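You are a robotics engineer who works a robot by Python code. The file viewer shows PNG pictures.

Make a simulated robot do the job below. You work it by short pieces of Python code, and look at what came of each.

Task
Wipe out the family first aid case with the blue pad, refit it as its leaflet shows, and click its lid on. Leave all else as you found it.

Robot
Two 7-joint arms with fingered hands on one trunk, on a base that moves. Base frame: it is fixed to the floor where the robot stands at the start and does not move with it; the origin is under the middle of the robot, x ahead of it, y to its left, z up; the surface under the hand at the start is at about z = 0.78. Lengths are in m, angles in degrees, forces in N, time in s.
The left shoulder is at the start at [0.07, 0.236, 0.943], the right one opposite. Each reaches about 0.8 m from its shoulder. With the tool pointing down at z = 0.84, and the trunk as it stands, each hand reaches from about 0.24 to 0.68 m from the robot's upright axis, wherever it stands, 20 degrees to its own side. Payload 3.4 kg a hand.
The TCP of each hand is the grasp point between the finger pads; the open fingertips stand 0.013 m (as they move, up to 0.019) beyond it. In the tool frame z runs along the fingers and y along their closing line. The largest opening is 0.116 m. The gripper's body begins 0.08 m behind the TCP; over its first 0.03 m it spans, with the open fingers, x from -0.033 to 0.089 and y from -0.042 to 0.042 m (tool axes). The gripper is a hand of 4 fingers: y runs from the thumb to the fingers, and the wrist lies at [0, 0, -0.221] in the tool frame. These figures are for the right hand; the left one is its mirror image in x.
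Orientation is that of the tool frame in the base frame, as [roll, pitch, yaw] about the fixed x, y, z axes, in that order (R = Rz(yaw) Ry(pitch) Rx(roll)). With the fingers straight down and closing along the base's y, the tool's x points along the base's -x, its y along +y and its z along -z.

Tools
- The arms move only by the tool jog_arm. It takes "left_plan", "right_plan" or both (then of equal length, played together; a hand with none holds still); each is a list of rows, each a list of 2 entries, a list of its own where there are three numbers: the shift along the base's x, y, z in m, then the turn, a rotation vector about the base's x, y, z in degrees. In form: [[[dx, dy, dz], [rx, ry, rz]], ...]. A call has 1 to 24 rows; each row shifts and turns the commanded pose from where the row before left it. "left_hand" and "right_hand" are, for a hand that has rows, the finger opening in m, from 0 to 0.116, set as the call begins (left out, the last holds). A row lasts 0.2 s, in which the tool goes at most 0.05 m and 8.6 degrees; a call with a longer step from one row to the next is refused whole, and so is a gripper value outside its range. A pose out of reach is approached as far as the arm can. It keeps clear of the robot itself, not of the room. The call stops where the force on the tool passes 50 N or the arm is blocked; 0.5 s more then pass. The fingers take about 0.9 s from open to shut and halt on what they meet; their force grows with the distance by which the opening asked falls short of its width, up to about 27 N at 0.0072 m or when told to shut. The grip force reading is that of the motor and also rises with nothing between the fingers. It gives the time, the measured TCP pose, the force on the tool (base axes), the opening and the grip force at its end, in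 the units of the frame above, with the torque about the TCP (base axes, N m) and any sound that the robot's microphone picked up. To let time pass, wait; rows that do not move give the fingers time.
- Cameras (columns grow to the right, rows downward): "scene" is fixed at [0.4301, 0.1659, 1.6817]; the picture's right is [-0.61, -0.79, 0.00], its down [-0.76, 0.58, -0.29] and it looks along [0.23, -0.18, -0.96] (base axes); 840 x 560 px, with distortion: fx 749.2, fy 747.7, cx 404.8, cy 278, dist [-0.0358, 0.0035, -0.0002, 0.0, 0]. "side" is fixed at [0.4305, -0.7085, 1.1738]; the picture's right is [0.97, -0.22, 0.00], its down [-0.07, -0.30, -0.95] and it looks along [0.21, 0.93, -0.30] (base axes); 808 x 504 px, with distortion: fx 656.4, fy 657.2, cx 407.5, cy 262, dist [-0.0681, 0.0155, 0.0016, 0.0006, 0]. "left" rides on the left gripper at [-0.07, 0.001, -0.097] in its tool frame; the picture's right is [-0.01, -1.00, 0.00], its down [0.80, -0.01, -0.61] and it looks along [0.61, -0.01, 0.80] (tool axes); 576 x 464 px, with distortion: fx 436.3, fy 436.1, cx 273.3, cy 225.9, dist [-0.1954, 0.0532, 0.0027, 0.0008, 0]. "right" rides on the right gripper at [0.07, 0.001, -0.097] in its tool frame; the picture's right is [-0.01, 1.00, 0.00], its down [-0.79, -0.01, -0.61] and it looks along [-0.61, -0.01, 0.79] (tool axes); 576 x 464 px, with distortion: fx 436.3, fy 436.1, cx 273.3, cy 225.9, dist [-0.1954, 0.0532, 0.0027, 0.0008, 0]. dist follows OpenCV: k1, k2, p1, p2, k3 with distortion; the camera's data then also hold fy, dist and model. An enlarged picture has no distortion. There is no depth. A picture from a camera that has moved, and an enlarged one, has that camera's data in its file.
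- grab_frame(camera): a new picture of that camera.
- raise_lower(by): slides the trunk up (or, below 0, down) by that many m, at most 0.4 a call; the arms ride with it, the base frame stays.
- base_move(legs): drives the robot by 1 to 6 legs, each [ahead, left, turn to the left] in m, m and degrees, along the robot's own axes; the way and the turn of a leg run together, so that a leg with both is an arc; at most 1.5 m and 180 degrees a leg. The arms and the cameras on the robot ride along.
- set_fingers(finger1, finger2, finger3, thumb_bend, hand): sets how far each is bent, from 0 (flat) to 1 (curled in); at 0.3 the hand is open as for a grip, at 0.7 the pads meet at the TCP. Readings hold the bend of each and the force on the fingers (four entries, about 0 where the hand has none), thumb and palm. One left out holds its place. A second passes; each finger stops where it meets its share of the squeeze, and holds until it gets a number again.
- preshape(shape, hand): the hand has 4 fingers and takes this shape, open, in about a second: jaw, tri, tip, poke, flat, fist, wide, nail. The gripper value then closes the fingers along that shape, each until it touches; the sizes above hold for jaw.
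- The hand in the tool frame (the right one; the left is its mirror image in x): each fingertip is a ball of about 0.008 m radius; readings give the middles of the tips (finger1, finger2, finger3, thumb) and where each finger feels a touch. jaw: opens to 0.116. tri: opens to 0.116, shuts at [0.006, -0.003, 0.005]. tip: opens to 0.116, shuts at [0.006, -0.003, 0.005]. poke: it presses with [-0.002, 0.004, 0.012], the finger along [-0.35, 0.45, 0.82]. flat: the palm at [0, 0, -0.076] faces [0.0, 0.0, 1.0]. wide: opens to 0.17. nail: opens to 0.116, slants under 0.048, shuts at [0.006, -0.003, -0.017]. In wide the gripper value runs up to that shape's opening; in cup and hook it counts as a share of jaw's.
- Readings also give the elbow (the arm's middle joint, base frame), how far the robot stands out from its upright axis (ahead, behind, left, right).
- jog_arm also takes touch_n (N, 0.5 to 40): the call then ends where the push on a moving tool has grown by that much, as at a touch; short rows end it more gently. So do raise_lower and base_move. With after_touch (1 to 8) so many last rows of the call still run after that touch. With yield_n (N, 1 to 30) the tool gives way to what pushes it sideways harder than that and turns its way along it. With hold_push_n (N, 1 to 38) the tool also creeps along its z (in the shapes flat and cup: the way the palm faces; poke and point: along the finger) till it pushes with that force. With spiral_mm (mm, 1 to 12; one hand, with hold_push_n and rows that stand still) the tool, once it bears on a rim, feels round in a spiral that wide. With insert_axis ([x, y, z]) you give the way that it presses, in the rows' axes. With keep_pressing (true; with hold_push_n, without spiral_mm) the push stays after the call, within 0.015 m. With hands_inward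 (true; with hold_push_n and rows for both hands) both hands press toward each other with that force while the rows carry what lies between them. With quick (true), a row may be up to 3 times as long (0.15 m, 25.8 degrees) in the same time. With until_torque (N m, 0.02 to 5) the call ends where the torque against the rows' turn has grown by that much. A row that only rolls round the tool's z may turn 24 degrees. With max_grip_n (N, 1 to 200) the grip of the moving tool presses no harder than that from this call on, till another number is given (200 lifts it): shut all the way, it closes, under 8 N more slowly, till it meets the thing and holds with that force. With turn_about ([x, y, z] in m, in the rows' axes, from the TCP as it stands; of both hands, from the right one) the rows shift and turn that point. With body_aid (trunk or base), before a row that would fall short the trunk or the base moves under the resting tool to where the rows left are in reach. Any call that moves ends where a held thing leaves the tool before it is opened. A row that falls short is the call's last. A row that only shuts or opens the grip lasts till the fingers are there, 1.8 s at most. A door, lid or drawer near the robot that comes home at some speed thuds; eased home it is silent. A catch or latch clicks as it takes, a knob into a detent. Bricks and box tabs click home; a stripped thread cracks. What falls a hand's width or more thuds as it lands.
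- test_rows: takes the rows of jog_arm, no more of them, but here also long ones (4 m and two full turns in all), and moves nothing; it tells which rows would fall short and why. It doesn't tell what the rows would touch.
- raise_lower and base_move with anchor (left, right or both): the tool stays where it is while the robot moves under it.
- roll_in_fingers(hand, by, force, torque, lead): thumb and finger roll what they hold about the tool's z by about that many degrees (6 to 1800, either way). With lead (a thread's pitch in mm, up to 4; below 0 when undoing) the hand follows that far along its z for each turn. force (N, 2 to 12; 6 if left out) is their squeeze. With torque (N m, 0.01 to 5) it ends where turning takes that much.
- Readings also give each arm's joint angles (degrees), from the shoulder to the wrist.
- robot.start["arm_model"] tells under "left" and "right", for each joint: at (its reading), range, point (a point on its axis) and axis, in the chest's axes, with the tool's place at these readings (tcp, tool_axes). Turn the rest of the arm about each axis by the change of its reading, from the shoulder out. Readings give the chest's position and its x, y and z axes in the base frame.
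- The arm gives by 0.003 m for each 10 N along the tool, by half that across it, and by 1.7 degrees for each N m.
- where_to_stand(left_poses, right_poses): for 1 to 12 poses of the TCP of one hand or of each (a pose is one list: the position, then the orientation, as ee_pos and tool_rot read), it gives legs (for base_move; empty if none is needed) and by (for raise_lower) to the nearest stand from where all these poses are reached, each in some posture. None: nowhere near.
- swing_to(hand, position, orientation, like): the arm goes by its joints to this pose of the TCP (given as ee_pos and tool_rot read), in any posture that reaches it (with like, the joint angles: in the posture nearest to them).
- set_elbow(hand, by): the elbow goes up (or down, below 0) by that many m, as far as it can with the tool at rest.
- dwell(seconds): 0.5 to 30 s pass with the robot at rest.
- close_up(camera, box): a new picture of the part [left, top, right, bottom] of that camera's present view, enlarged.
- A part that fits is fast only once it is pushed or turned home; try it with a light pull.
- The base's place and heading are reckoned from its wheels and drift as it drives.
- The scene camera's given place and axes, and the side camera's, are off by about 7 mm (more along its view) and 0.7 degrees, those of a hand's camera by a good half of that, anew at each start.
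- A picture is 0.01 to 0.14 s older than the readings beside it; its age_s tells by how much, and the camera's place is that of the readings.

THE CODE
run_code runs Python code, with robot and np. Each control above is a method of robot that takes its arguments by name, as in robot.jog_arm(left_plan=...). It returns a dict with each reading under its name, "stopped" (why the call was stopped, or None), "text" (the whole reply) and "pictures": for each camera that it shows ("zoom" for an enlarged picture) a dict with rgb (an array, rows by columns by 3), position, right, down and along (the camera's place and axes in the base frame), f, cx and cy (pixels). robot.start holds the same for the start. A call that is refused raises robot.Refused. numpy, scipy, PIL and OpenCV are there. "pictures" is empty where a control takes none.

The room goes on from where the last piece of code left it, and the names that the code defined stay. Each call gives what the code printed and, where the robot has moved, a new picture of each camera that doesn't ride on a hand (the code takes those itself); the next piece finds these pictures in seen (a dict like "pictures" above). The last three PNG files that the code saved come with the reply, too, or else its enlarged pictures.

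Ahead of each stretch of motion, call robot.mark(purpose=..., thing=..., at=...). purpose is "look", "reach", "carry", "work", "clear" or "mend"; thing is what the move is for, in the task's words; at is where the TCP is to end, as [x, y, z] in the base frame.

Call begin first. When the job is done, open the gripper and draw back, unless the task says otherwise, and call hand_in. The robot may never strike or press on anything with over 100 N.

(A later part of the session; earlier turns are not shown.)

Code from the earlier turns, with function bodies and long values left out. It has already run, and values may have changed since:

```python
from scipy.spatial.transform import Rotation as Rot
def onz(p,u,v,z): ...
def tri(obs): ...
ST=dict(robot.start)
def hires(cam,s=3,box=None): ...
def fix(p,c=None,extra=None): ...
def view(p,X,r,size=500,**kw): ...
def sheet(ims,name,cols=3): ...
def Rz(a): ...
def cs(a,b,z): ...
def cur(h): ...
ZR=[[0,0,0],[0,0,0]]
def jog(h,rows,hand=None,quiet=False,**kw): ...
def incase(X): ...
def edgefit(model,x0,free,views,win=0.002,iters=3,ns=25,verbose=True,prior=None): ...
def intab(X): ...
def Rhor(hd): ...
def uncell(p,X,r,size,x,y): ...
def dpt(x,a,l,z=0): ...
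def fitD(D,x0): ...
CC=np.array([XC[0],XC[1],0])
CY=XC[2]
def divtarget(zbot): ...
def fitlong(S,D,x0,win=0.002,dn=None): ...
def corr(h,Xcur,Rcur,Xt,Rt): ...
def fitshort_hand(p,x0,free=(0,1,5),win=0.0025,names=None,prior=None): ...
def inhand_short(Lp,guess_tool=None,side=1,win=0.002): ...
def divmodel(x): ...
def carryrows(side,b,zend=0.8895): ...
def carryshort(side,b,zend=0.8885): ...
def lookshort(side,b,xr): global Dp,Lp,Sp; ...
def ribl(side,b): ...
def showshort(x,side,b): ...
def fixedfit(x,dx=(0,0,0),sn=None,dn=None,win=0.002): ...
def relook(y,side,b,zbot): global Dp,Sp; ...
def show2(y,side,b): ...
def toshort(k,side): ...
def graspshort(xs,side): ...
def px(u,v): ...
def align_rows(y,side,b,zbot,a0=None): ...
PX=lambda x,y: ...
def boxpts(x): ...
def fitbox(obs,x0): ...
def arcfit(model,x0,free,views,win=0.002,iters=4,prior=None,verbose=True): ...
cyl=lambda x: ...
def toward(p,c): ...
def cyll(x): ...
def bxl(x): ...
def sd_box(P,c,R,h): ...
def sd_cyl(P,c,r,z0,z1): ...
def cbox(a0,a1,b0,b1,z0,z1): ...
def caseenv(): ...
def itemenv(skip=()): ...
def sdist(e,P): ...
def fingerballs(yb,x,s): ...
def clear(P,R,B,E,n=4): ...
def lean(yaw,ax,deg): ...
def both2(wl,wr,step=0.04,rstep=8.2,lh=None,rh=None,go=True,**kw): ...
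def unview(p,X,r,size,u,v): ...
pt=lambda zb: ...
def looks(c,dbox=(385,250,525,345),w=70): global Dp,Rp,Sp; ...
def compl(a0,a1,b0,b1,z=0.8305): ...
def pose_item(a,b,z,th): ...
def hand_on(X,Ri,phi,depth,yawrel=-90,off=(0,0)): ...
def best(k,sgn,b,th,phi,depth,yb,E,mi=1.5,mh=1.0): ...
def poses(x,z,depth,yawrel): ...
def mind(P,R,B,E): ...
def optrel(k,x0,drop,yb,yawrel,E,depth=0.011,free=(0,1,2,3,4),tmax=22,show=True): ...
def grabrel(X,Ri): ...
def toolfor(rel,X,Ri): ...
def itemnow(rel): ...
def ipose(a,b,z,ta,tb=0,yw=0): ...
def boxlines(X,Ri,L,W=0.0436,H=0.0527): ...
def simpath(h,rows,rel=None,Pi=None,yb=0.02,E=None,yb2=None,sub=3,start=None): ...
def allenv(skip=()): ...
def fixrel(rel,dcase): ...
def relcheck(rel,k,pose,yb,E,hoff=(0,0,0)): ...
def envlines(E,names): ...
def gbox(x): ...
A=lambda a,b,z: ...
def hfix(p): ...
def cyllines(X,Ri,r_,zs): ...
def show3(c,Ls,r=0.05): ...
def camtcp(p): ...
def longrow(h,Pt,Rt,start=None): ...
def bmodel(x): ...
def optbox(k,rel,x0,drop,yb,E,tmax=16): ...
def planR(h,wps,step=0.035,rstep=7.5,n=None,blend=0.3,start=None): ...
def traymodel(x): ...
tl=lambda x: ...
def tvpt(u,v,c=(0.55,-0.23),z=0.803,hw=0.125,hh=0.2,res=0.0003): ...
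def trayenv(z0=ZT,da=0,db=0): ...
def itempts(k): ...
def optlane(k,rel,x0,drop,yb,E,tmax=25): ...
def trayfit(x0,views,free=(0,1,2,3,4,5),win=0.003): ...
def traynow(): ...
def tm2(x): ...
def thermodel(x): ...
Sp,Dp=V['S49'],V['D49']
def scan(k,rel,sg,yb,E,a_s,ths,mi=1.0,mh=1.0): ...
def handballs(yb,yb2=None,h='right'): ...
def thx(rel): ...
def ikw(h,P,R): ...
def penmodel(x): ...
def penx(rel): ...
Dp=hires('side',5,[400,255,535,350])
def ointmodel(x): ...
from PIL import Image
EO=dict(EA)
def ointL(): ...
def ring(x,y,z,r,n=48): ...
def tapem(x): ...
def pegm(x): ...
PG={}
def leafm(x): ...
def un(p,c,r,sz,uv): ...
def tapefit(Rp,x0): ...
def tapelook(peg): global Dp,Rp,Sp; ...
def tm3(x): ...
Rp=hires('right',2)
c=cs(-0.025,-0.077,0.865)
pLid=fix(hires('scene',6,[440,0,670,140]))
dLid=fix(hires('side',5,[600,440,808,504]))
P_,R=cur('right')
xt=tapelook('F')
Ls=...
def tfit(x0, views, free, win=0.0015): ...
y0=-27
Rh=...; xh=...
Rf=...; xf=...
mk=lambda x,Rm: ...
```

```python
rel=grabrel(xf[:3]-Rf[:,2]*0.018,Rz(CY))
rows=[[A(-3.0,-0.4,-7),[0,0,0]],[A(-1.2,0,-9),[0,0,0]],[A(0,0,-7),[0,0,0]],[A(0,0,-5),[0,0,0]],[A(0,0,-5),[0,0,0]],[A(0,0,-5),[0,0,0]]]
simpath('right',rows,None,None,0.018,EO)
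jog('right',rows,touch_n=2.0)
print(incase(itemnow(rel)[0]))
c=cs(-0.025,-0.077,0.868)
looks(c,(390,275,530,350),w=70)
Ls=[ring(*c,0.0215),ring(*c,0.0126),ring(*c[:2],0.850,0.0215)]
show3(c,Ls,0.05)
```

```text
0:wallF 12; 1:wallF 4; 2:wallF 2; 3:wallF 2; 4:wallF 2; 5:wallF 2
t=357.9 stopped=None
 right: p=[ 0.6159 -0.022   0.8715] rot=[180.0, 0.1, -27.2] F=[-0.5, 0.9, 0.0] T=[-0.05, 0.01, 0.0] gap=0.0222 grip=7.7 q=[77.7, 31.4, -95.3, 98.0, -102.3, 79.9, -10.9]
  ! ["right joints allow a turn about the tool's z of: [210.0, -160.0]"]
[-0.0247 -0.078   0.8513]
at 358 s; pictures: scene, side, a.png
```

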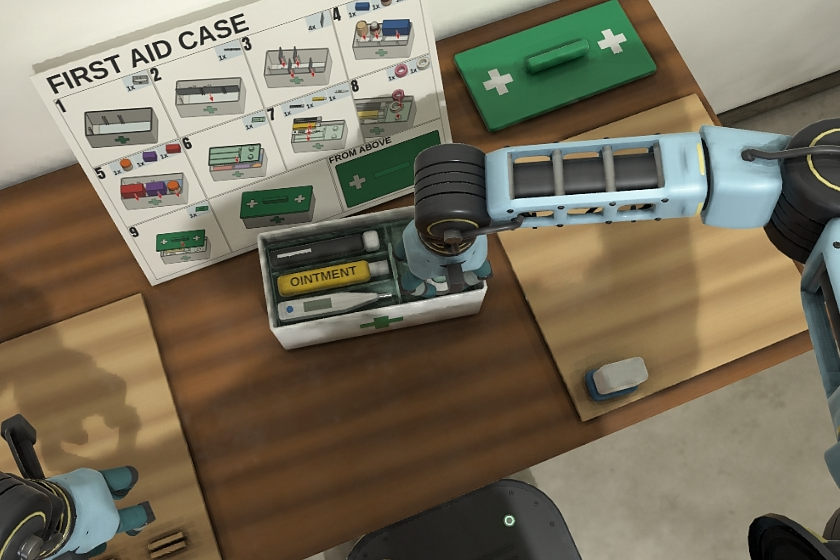

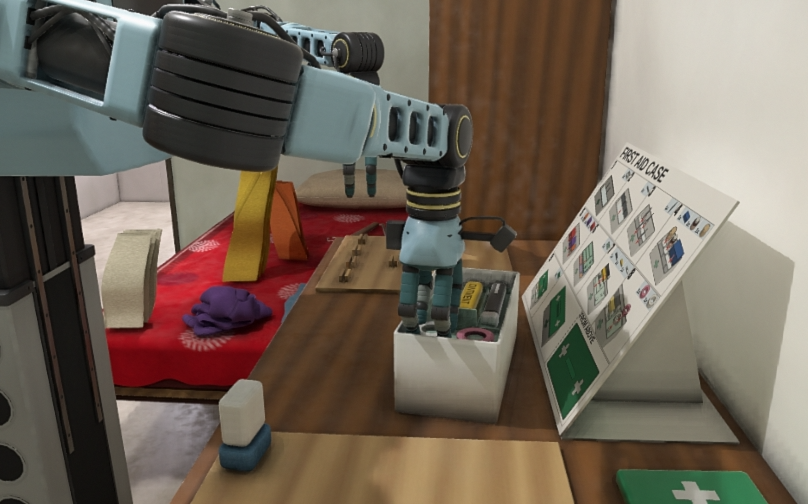

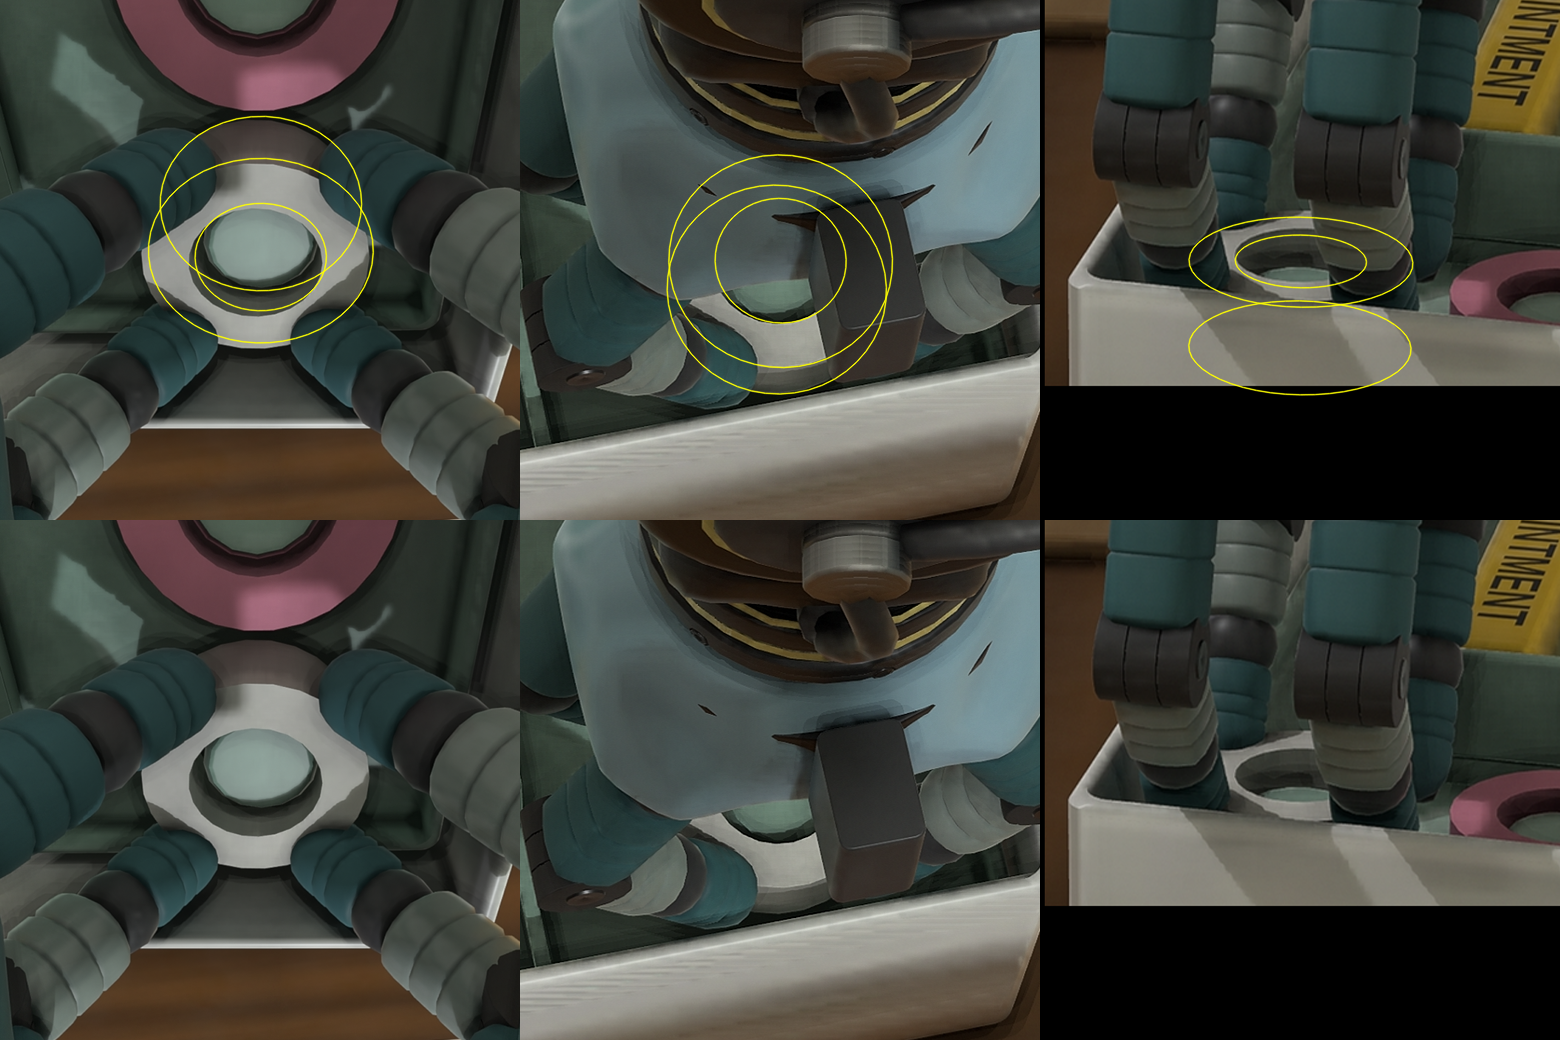

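```python
P_,R=cur('right')
robot.mark(purpose='clear',thing='white tape roll',at=(P_+[0,0,0.04]).round(4).tolist())
jog('right',[ZR,ZR],hand=0.035)
print(ST['right_fingertips'],ST['right_finger forces'],ST['right_touch'])
c=cs(-0.025,-0.077,0.866)
looks(c,(390,275,530,350),w=70)
Ls=[ring(*c,0.0215),ring(*c,0.0126),ring(*c[:2],0.848,0.0215)]
show3(c,Ls,0.05)
```

```text
t=359.1 stopped=None
 right: p=[ 0.6156 -0.0218  0.8714] rot=[180.0, 0.1, -27.2] F=[-0.8, -0.2, 0.0] T=[0.0, -0.01, 0.0] gap=0.0355 grip=0.1 q=[77.6, 31.4, -95.3, 98.1, -102.3, 79.9, -10.9]
  ! ["right joints allow a turn about the tool's z of: [210.0, -160.0]"]
[[0.019, 0.0264, 0.0046], [-0.0187, 0.0258, 0.0039], [-0.0193, -0.0247, 0.0049], [0.018, -0.0247, 0.0039]] [0.1, 0.1, 0.0, 0.0, 0.0, 0.1] [[0.014, 0.0141, 0.0025], [-0.016, 0.0132, 0.006], [-0.0145, -0.0154, 0.0027], [0.0153, -0.014, 0.0071]]
at 359 s; pictures: scene, side, a.png
```

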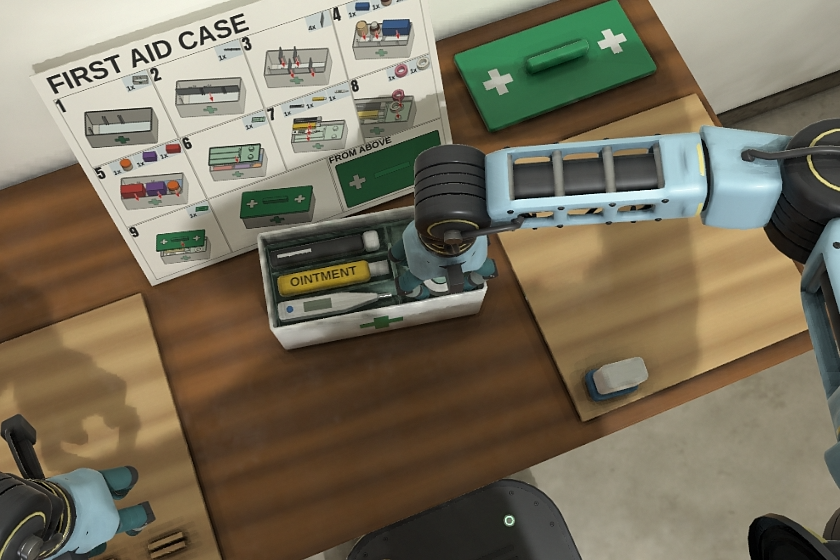

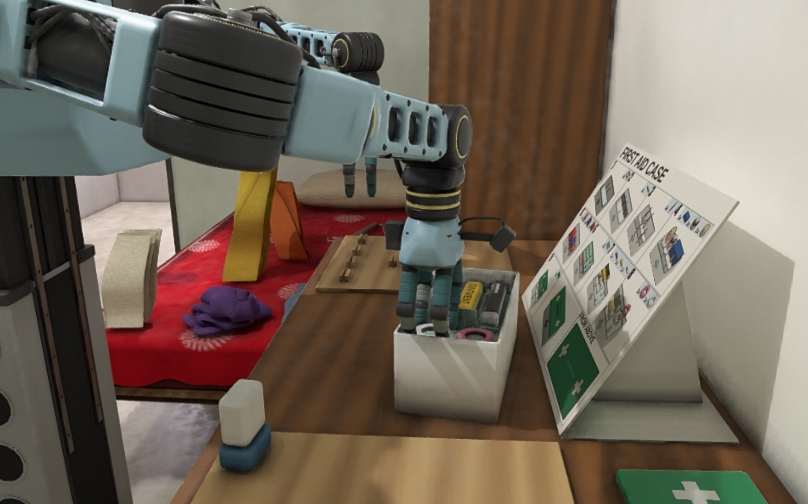

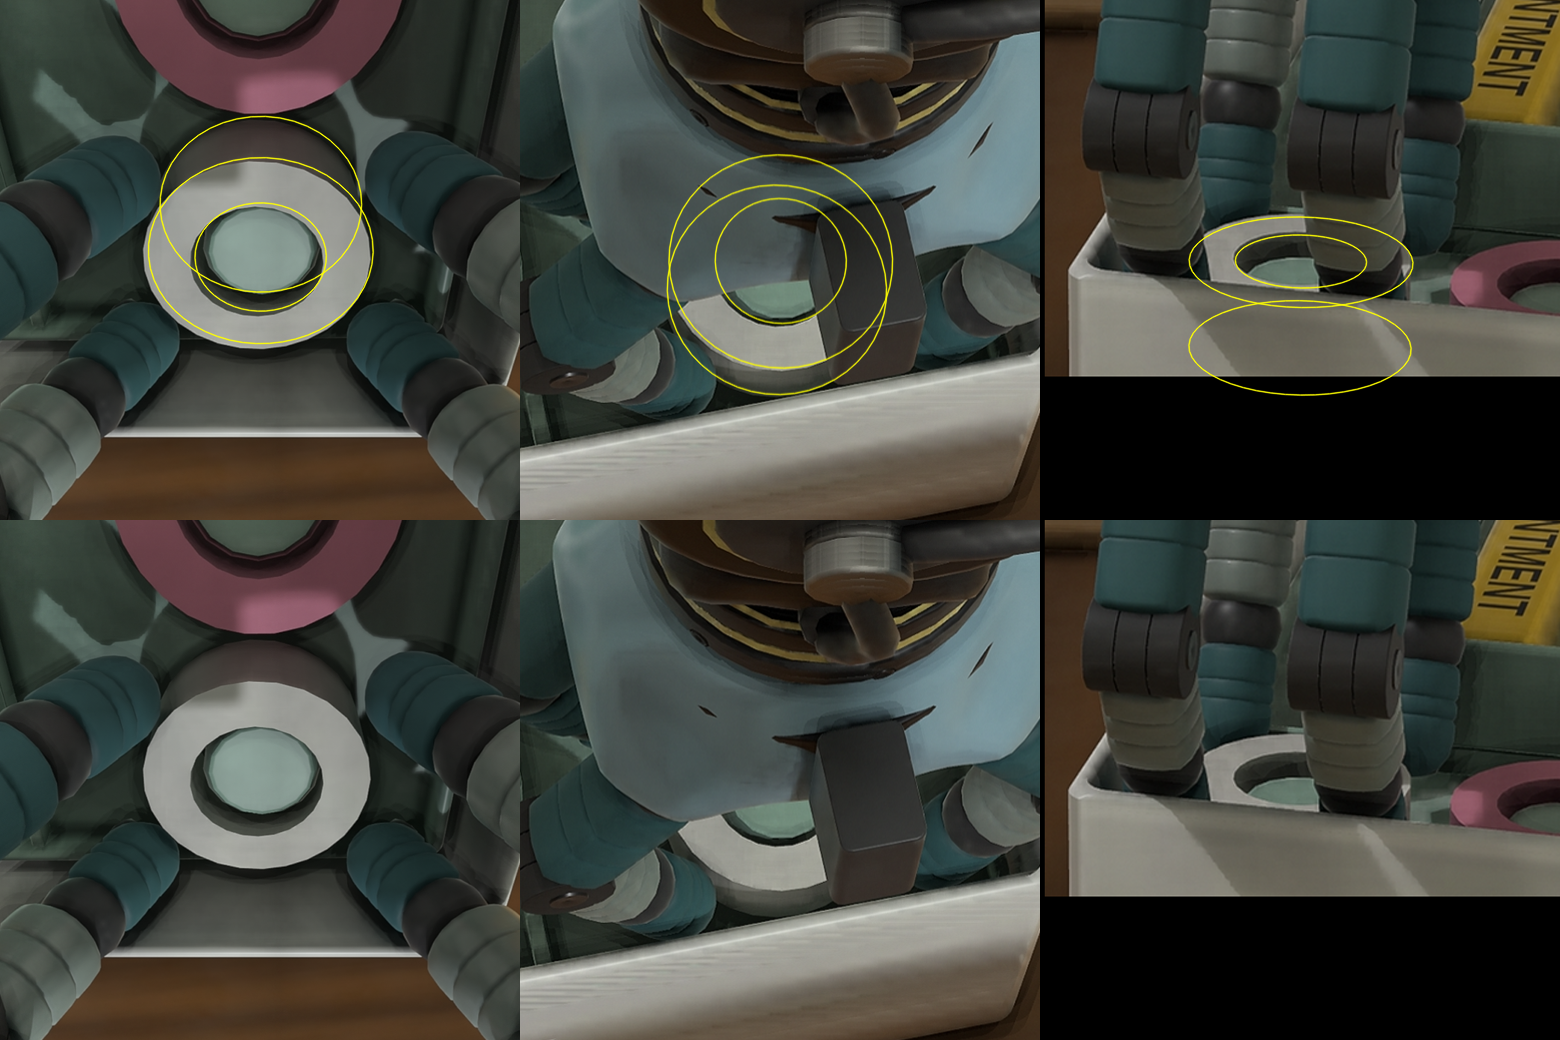

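```python
pL2=fix(hires('scene',6,[440,0,670,140]))
print(pL2['cx']-pLid['cx'],pL2['cy']-pLid['cy'])
# cross corners
for a,b in [((289,441),(597,268)),((342,423),(626,318)),((259,509),(494,221)),((282,555),(421,218)),((359,583),(372,262)),((412,565),(397,310))]:
    X,e=tri([(pLid,*a),(dLid,*b)]);print(X.round(4),e.round(4))
def lidm(x):
    X=np.array(x[:3]);Rm=Rot.from_euler('xyz',x[3:6],degrees=True).as_matrix();f=lambda a,b,z:X+Rm@np.array([a,b,z])
    cb,cl,cw,W,L,H,hw,hl,hh=x[6:15];M={}
    for n,s in(('L',1),('R',-1)):
        for m,q in(('p',1),('m',-1)):
            M[f'c{n}a{m}']=(f(q*cl,s*cb-cw,0),f(q*cl,s*cb+cw,0));M[f'c{n}b{m}']=(f(-cw,s*cb+q*cl,0),f(cw,s*cb+q*cl,0))
            for k,t in(('1',1),('2',-1)):
                M[f'c{n}s{m}{k}']=(f(q*cw*1.3,s*cb+t*cw,0),f(q*cl,s*cb+t*cw,0));M[f'c{n}t{m}{k}']=(f(t*cw,s*cb+q*cw*1.3,0),f(t*cw,s*cb+q*cl,0))
        M['e'+n]=(f(-W/2+.006,s*L/2,-.002),f(W/2-.006,s*L/2,-.002));M['eb'+n]=(f(-W/2+.006,s*L/2,-H),f(W/2-.006,s*L/2,-H))
        M['he'+n]=(f(-hw+.003,s*hl,hh),f(hw-.003,s*hl,hh))
    for n,s in(('B',1),('F',-1)):
        M['e'+n]=(f(s*W/2,-L/2+.006,-.002),f(s*W/2,L/2-.006,-.002));M['eb'+n]=(f(s*W/2,-L/2+.006,-H),f(s*W/2,L/2-.006,-H))
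        M['h'+n]=(f(s*hw,-hl+.004,hh),f(s*hw,hl-.004,hh));M['hb'+n]=(f(s*hw,-hl+.004,0),f(s*hw,hl-.004,0))
    return M
```

```text
0.0 0.0
[ 0.8205 -0.277   0.7929] [0.0002 0.0002]
[ 0.8167 -0.2898  0.7925] [0.0002 0.0002]
[ 0.8114 -0.2603  0.7924] [0.0003 0.0003]
[ 0.7987 -0.2565  0.7926] [0.0001 0.0001]
[ 0.7823 -0.2656  0.7924] [0.0001 0.0001]
[ 0.7786 -0.2782  0.7922] [0.0002 0.0002]
at 359 s; pictures: 1877_zoom.png, 1878_zoom.png, 1879_zoom.png
```

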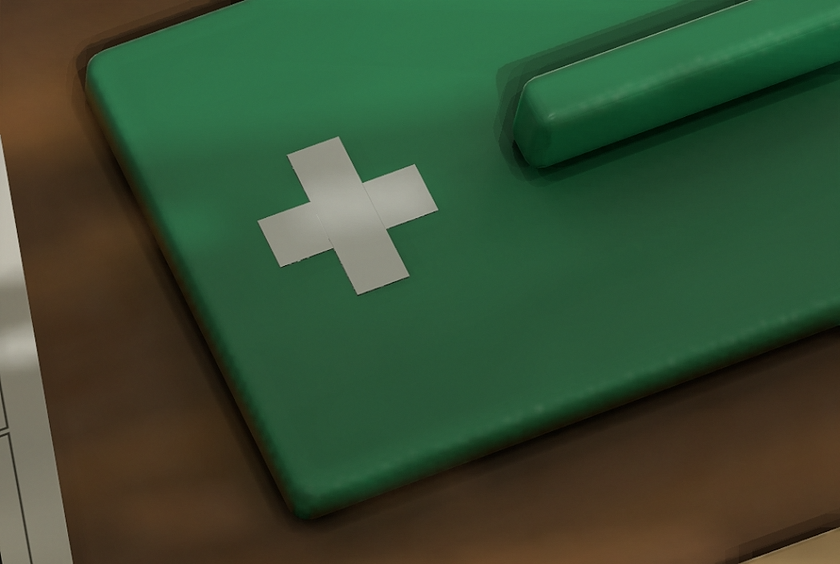

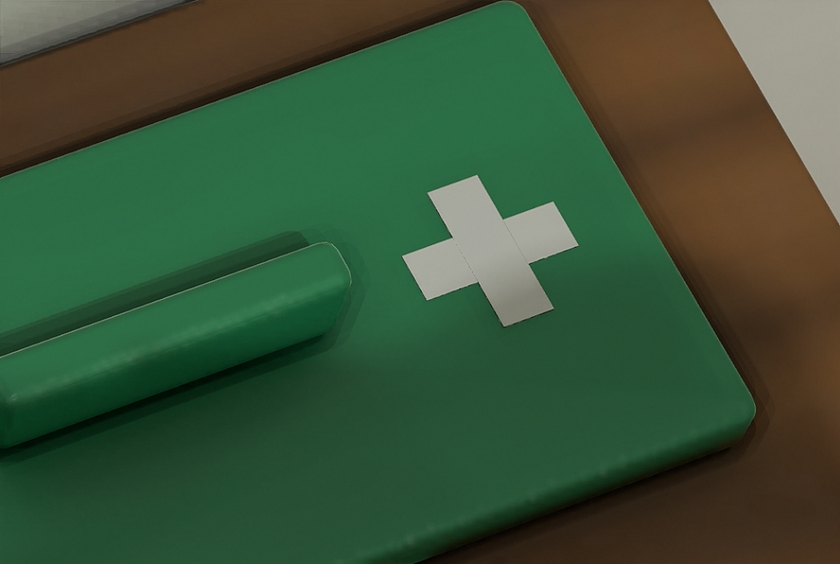

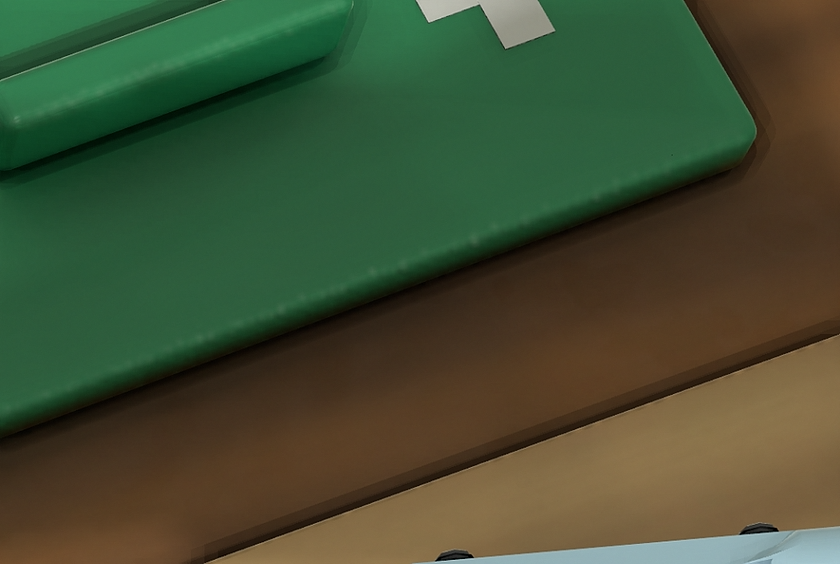

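```python
cL=np.mean([onz(pLid,*a,0.7925) for a in[(289,441),(342,423),(259,509),(282,555),(359,583),(412,565),(418,451),(441,497)]],0)
cR=np.mean([onz(pLid,*a,0.7925) for a in[(977,195),(1027,177),(951,259),(975,304),(1053,331),(1104,313),(1105,204),(1130,248)]],0)
d=cL-cR;print(cL,cR,np.linalg.norm(d),np.degrees(np.arctan2(-d[0],d[1])))
xL=np.r_[(cL+cR)/2,0,0,np.degrees(np.arctan2(-d[0],d[1])),np.linalg.norm(d)/2,0.0199,0.0066,0.127,0.257,0.011,0.008,0.044,0.022]
cn=[k for k in lidm(xL) if k[0]=='c']
xL=edgefit(lidm,xL,[0,1,2,5,6,7,8],[(pL2,cn),(dLid,['cLap','cLam','cLbp','cLsp1','cLsp2','cLsm1','cLsm2','cLtp1','cLtp2'])],win=0.001,ns=6,verbose=False);print(xL.round(4))
Ls=[np.array(l) for l in lidm(xL).values()]
sheet([view(pL2,xL[:3],0.14,1400,lines=Ls)],'a.png',1)
sheet([view(dLid,cL,0.08,1100,lines=Ls)],'b.png',1)
```

```text
[ 0.7993 -0.2775  0.7925] [ 0.7499 -0.4465  0.7925] 0.17607068085979607 -16.314111943092623
[  0.7746  -0.3619   0.7927   0.       0.     -16.338    0.088    0.02     0.0066   0.127    0.257    0.011    0.008    0.044    0.022 ]
at 359 s; pictures: a.png, b.png
```

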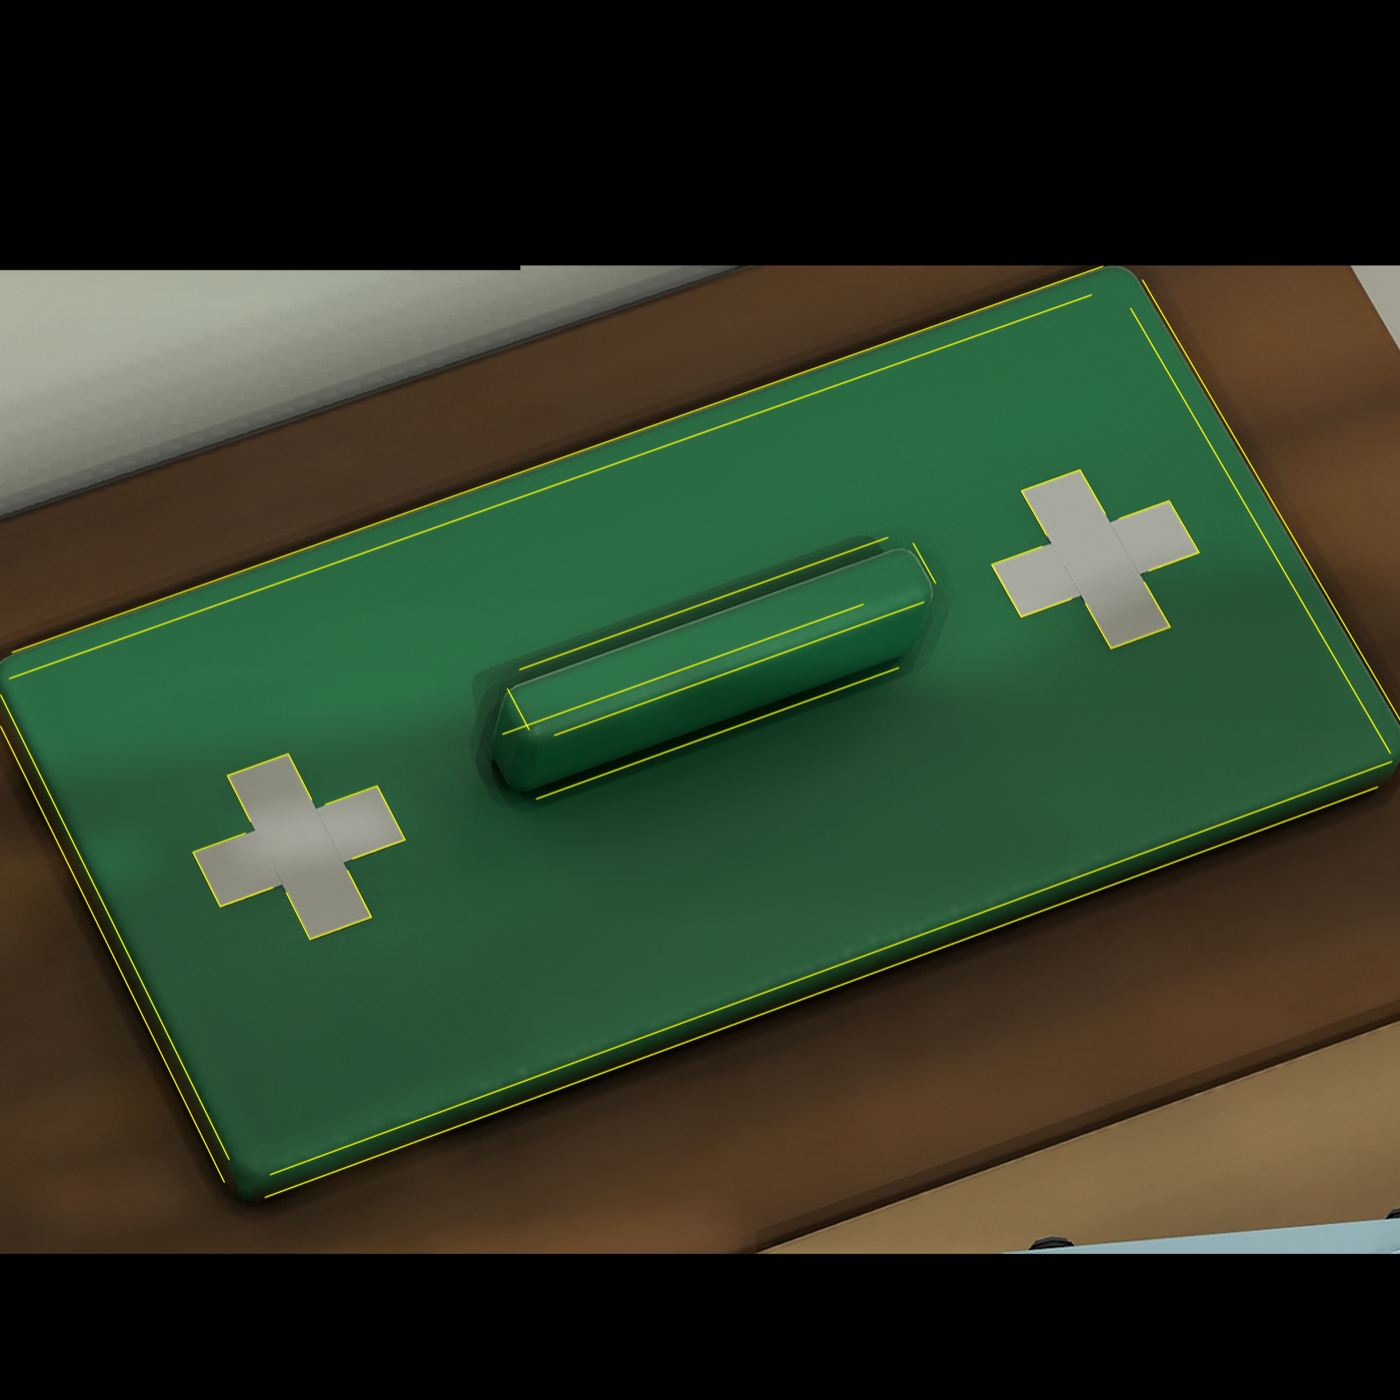

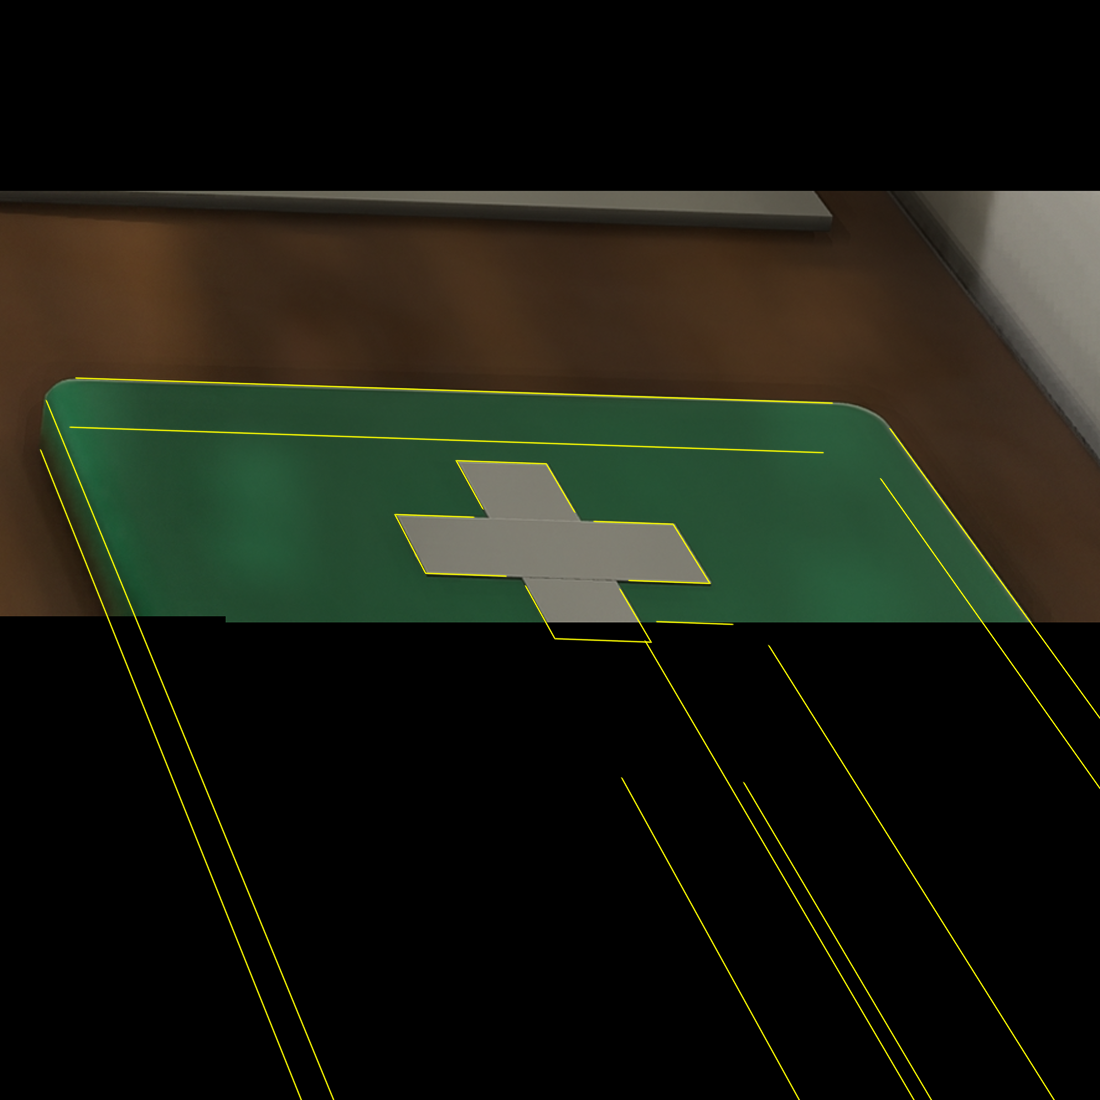

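```python
print({k:v for k,v in ST.items() if not k.startswith(('left_','right_')) and k not in('pictures','text')})
YL=270+xL[5]
gl=np.r_[xL[:2],0.8065]
poses=[list(gl)+[180,0,YL-360],list(gl+[0,0,0.05])+[180,0,YL-360],[CC[0],CC[1],0.94,180,0,270+CY-360],[CC[0],CC[1],0.895,180,0,270+CY-360]]
r=robot.where_to_stand(right_poses=[[float(v) for v in p] for p in poses]);print(r['text'])
sc=fix(hires('scene',2))
for uv in[(444,557),(640,467),(838,383)]:
    pass
Image.fromarray(sc['rgb']).save('a.png')
```

```text
{'stopped': None, 't': 359.1, 'trunk travel left (down, up)': [-0.713, 0.227], 'robot x, y, heading': [0.208, 0.1923, -16.5], 'stands out': [0.546, 0.263, 0.577, 0.417], 'chest position': [0.2101, 0.1891, 1.2087], 'chest axes': [[0.9594, -0.282, -0.0022], [0.282, 0.9594, -0.0009], [0.0024, 0.0003, 1.0]], 'arm_model': {'left': {'at': [130.01, 27.45, -97.21, 64.13, -61.89, 115.18, -49.21], 'range': [[-66.0, 170.0], [-23.0, 147.0], [-147.0, 147.0], [2.0, 144.0], [-164.0, 164.0], [-115.0, 115.0], [-172.0, 172.0]], 'point': [[0.0672, 0.1694, 0.0003], [0.0672, 0.2363, 0.0002], [0.1228, 0.2741, 0.0472], [0.265, 0.3372, 0.1625], [0.3434, 0.3027, 0.2165], [0.4844, 0.1807, 0.305], [0.4847, 0.1807, 0.25]], 'axis': [[0.0, -1.0, 0.0002], [-0.6451, 0.0002, 0.7641], [-0.678, -0.4611, -0.5724], [0.5958, 0.1112, -0.7954], [-0.6831, 0.591, -0.4291], [0.6532, 0.7571, 0.0029], [-0.0049, 0.0003, 1.0]], 'slides': [False, False, False, False, False, False, False], 'tcp': [0.4855, 0.1806, 0.0836], 'tool_axes': [[-1.0, 0.0, -0.0049], [0.0, 1.0, -0.0003], [0.0049, -0.0003, -1.0]]}, 'right': {'at': [119.41, 40.97, -86.17, 82.02, -69.75, 115.22, 136.37], 'range': [[-66.0, 170.0], [-23.0, 147.0], [-147.0, 147.0], [2.0, 144.0], [-164.0, 164.0], [-115.0, 115.0], [-172.0, 172.0]], 'point': [[0.0672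, -0.169, 0.0003], [0.0672, -0.2359, 0.0003], [0.1211, -0.2897, 0.0309], [0.2622, -0.3936, 0.1132], [0.3391, -0.3515, 0.164], [0.4674, -0.2163, 0.2525], [0.4677, -0.2164, 0.1975]], 'axis': [[0.0, -1.0, 0.0002], [0.4936, -0.0002, -0.8697], [0.6567, -0.6555, 0.3729], [-0.5306, -0.0502, 0.8461], [0.6219, 0.6552, 0.4289], [-0.724, 0.6898, -0.0039], [0.005, -0.0005, -1.0]], 'slides': [False, False, False, False, False, False, False], 'tcp': [0.4685, -0.2164, 0.0311], 'tool_axes': [[-1.0, -0.0002, -0.005], [-0.0002, 1.0, -0.0005], [0.005, -0.0005, -1.0]]}}, "left joints allow a turn about the tool's z of": [130.0, -210.0], "right joints allow a turn about the tool's z of": [210.0, -160.0], 'stopped in row 5 (right hand)': "the force on the tool changed by as much as was asked; the commanded pose now lies on the row's line, as far along as the tool got", 'stopped in row 1 (left hand)': "the force on the tool changed by as much as was asked; the commanded pose now lies on the row's line, as far along as the tool got", 'stopped in row 15 (right hand)': "the force on the tool changed by as much as was asked; the commanded pose now lies on the row's line, as far along as the tool got", 'stopped in row 3 (left hand)': "the force on the tool changed by as much as was asked; the commanded pose now lies on the row's line, as far along as the tool got", 'stopped in row 3 (right hand)': "the force on the tool changed by as much as was asked; the commanded pose now lies on the row's line, as far along as the tool got", 'stopped in row 2 (right hand)': "the force on the tool changed by as much as was asked; the commanded pose now lies on the row's line, as far along as the tool got", 'stopped in row 12 (left hand)': "the force on the tool changed by as much as was asked; the commanded pose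 now lies on the row's line, as far along as the tool got"}
legs: [[0.225, 0.0, 0.0]]
by: 0.0
at 359 s; pictures: scene, side, a.png
```

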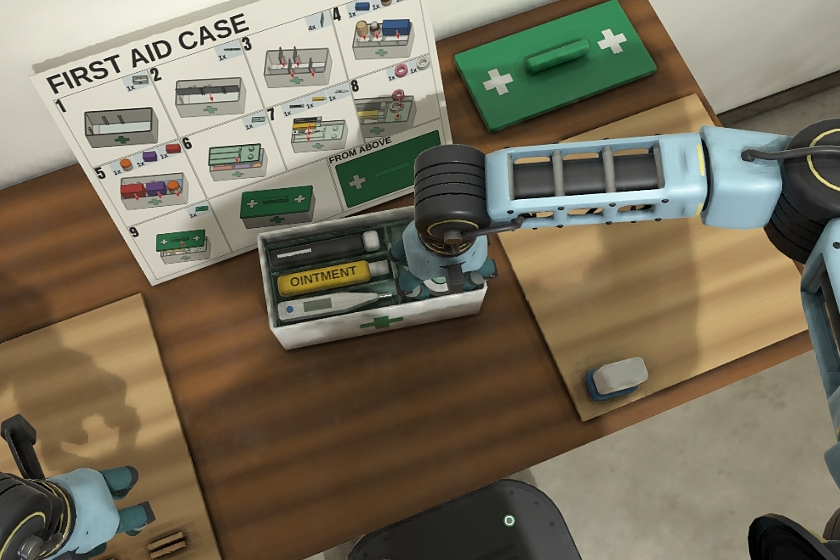

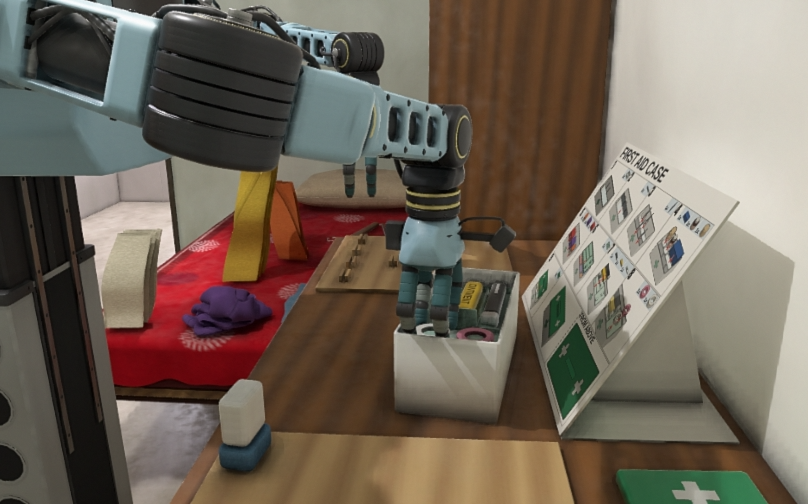

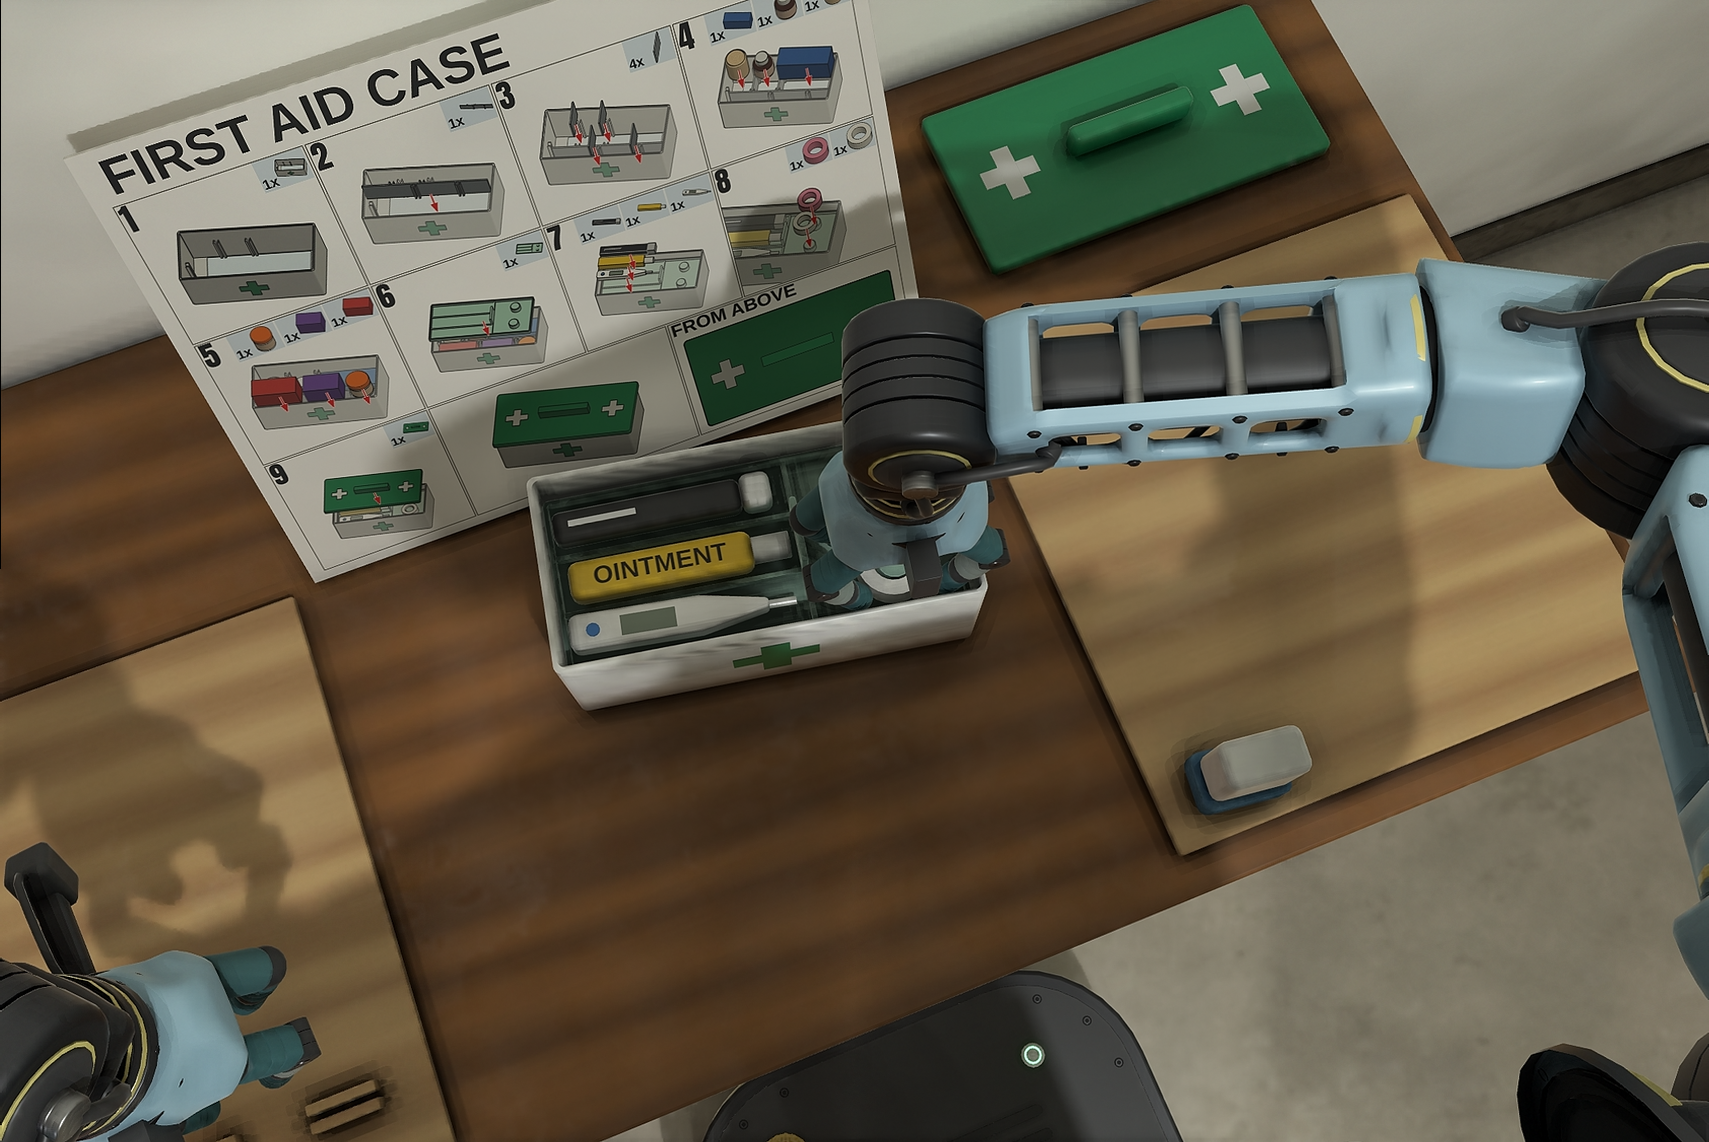

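```python
for uv in[(1100,938),(700,1103),(1600,732),(900,85),(1100,20),(1330,35),(1430,185)]:
    print(uv,intab(onz(sc,*uv,0.7805)))
sd=fix(hires('side',2))
Image.fromarray(sd['rgb']).save('a.png')
bx=np.array(ST['robot x, y, heading']);print(intab(np.r_[bx[:2],0]),intab(cur('left')[0]),intab(gl),intab(np.r_[CC[:2],0]),ST['left_elbow'],ST['right_elbow'])
hd=bx[2]
f=lambda a,b,z:np.r_[bx[:2],0]+Rz(hd)@np.array([a,b,z])
Ls=[np.array([f(a,b,0.6),f(a,b,1.05)]) for a,b in[(0,0),(0.05,-0.08),(0.1,-0.08)]]
sheet([view(sd,f(0.1,-0.08,0.9),0.3,900,lines=Ls)],'b.png',1)
```

```text
(1100, 938) [0.3597 0.1152 0.7805]
(700, 1103) [0.3638 0.3665 0.7805]
(1600, 732) [ 0.354  -0.2221  0.7805]
(900, 85) [ 0.9456 -0.0082  0.7805]
(1100, 20) [ 0.9408 -0.1628  0.7805]
(1330, 35) [ 0.8661 -0.3096  0.7805]
(1430, 185) [ 0.7309 -0.3152  0.7805]
[0.1469 0.2422 0.    ] [0.4694 0.5512 0.9549] [ 0.8444 -0.1343  0.8065] [0.6384 0.2194 0.    ] [0.435, 0.6534, 1.2127] [0.4072, -0.236, 1.1541]
at 359 s; pictures: a.png, b.png
```

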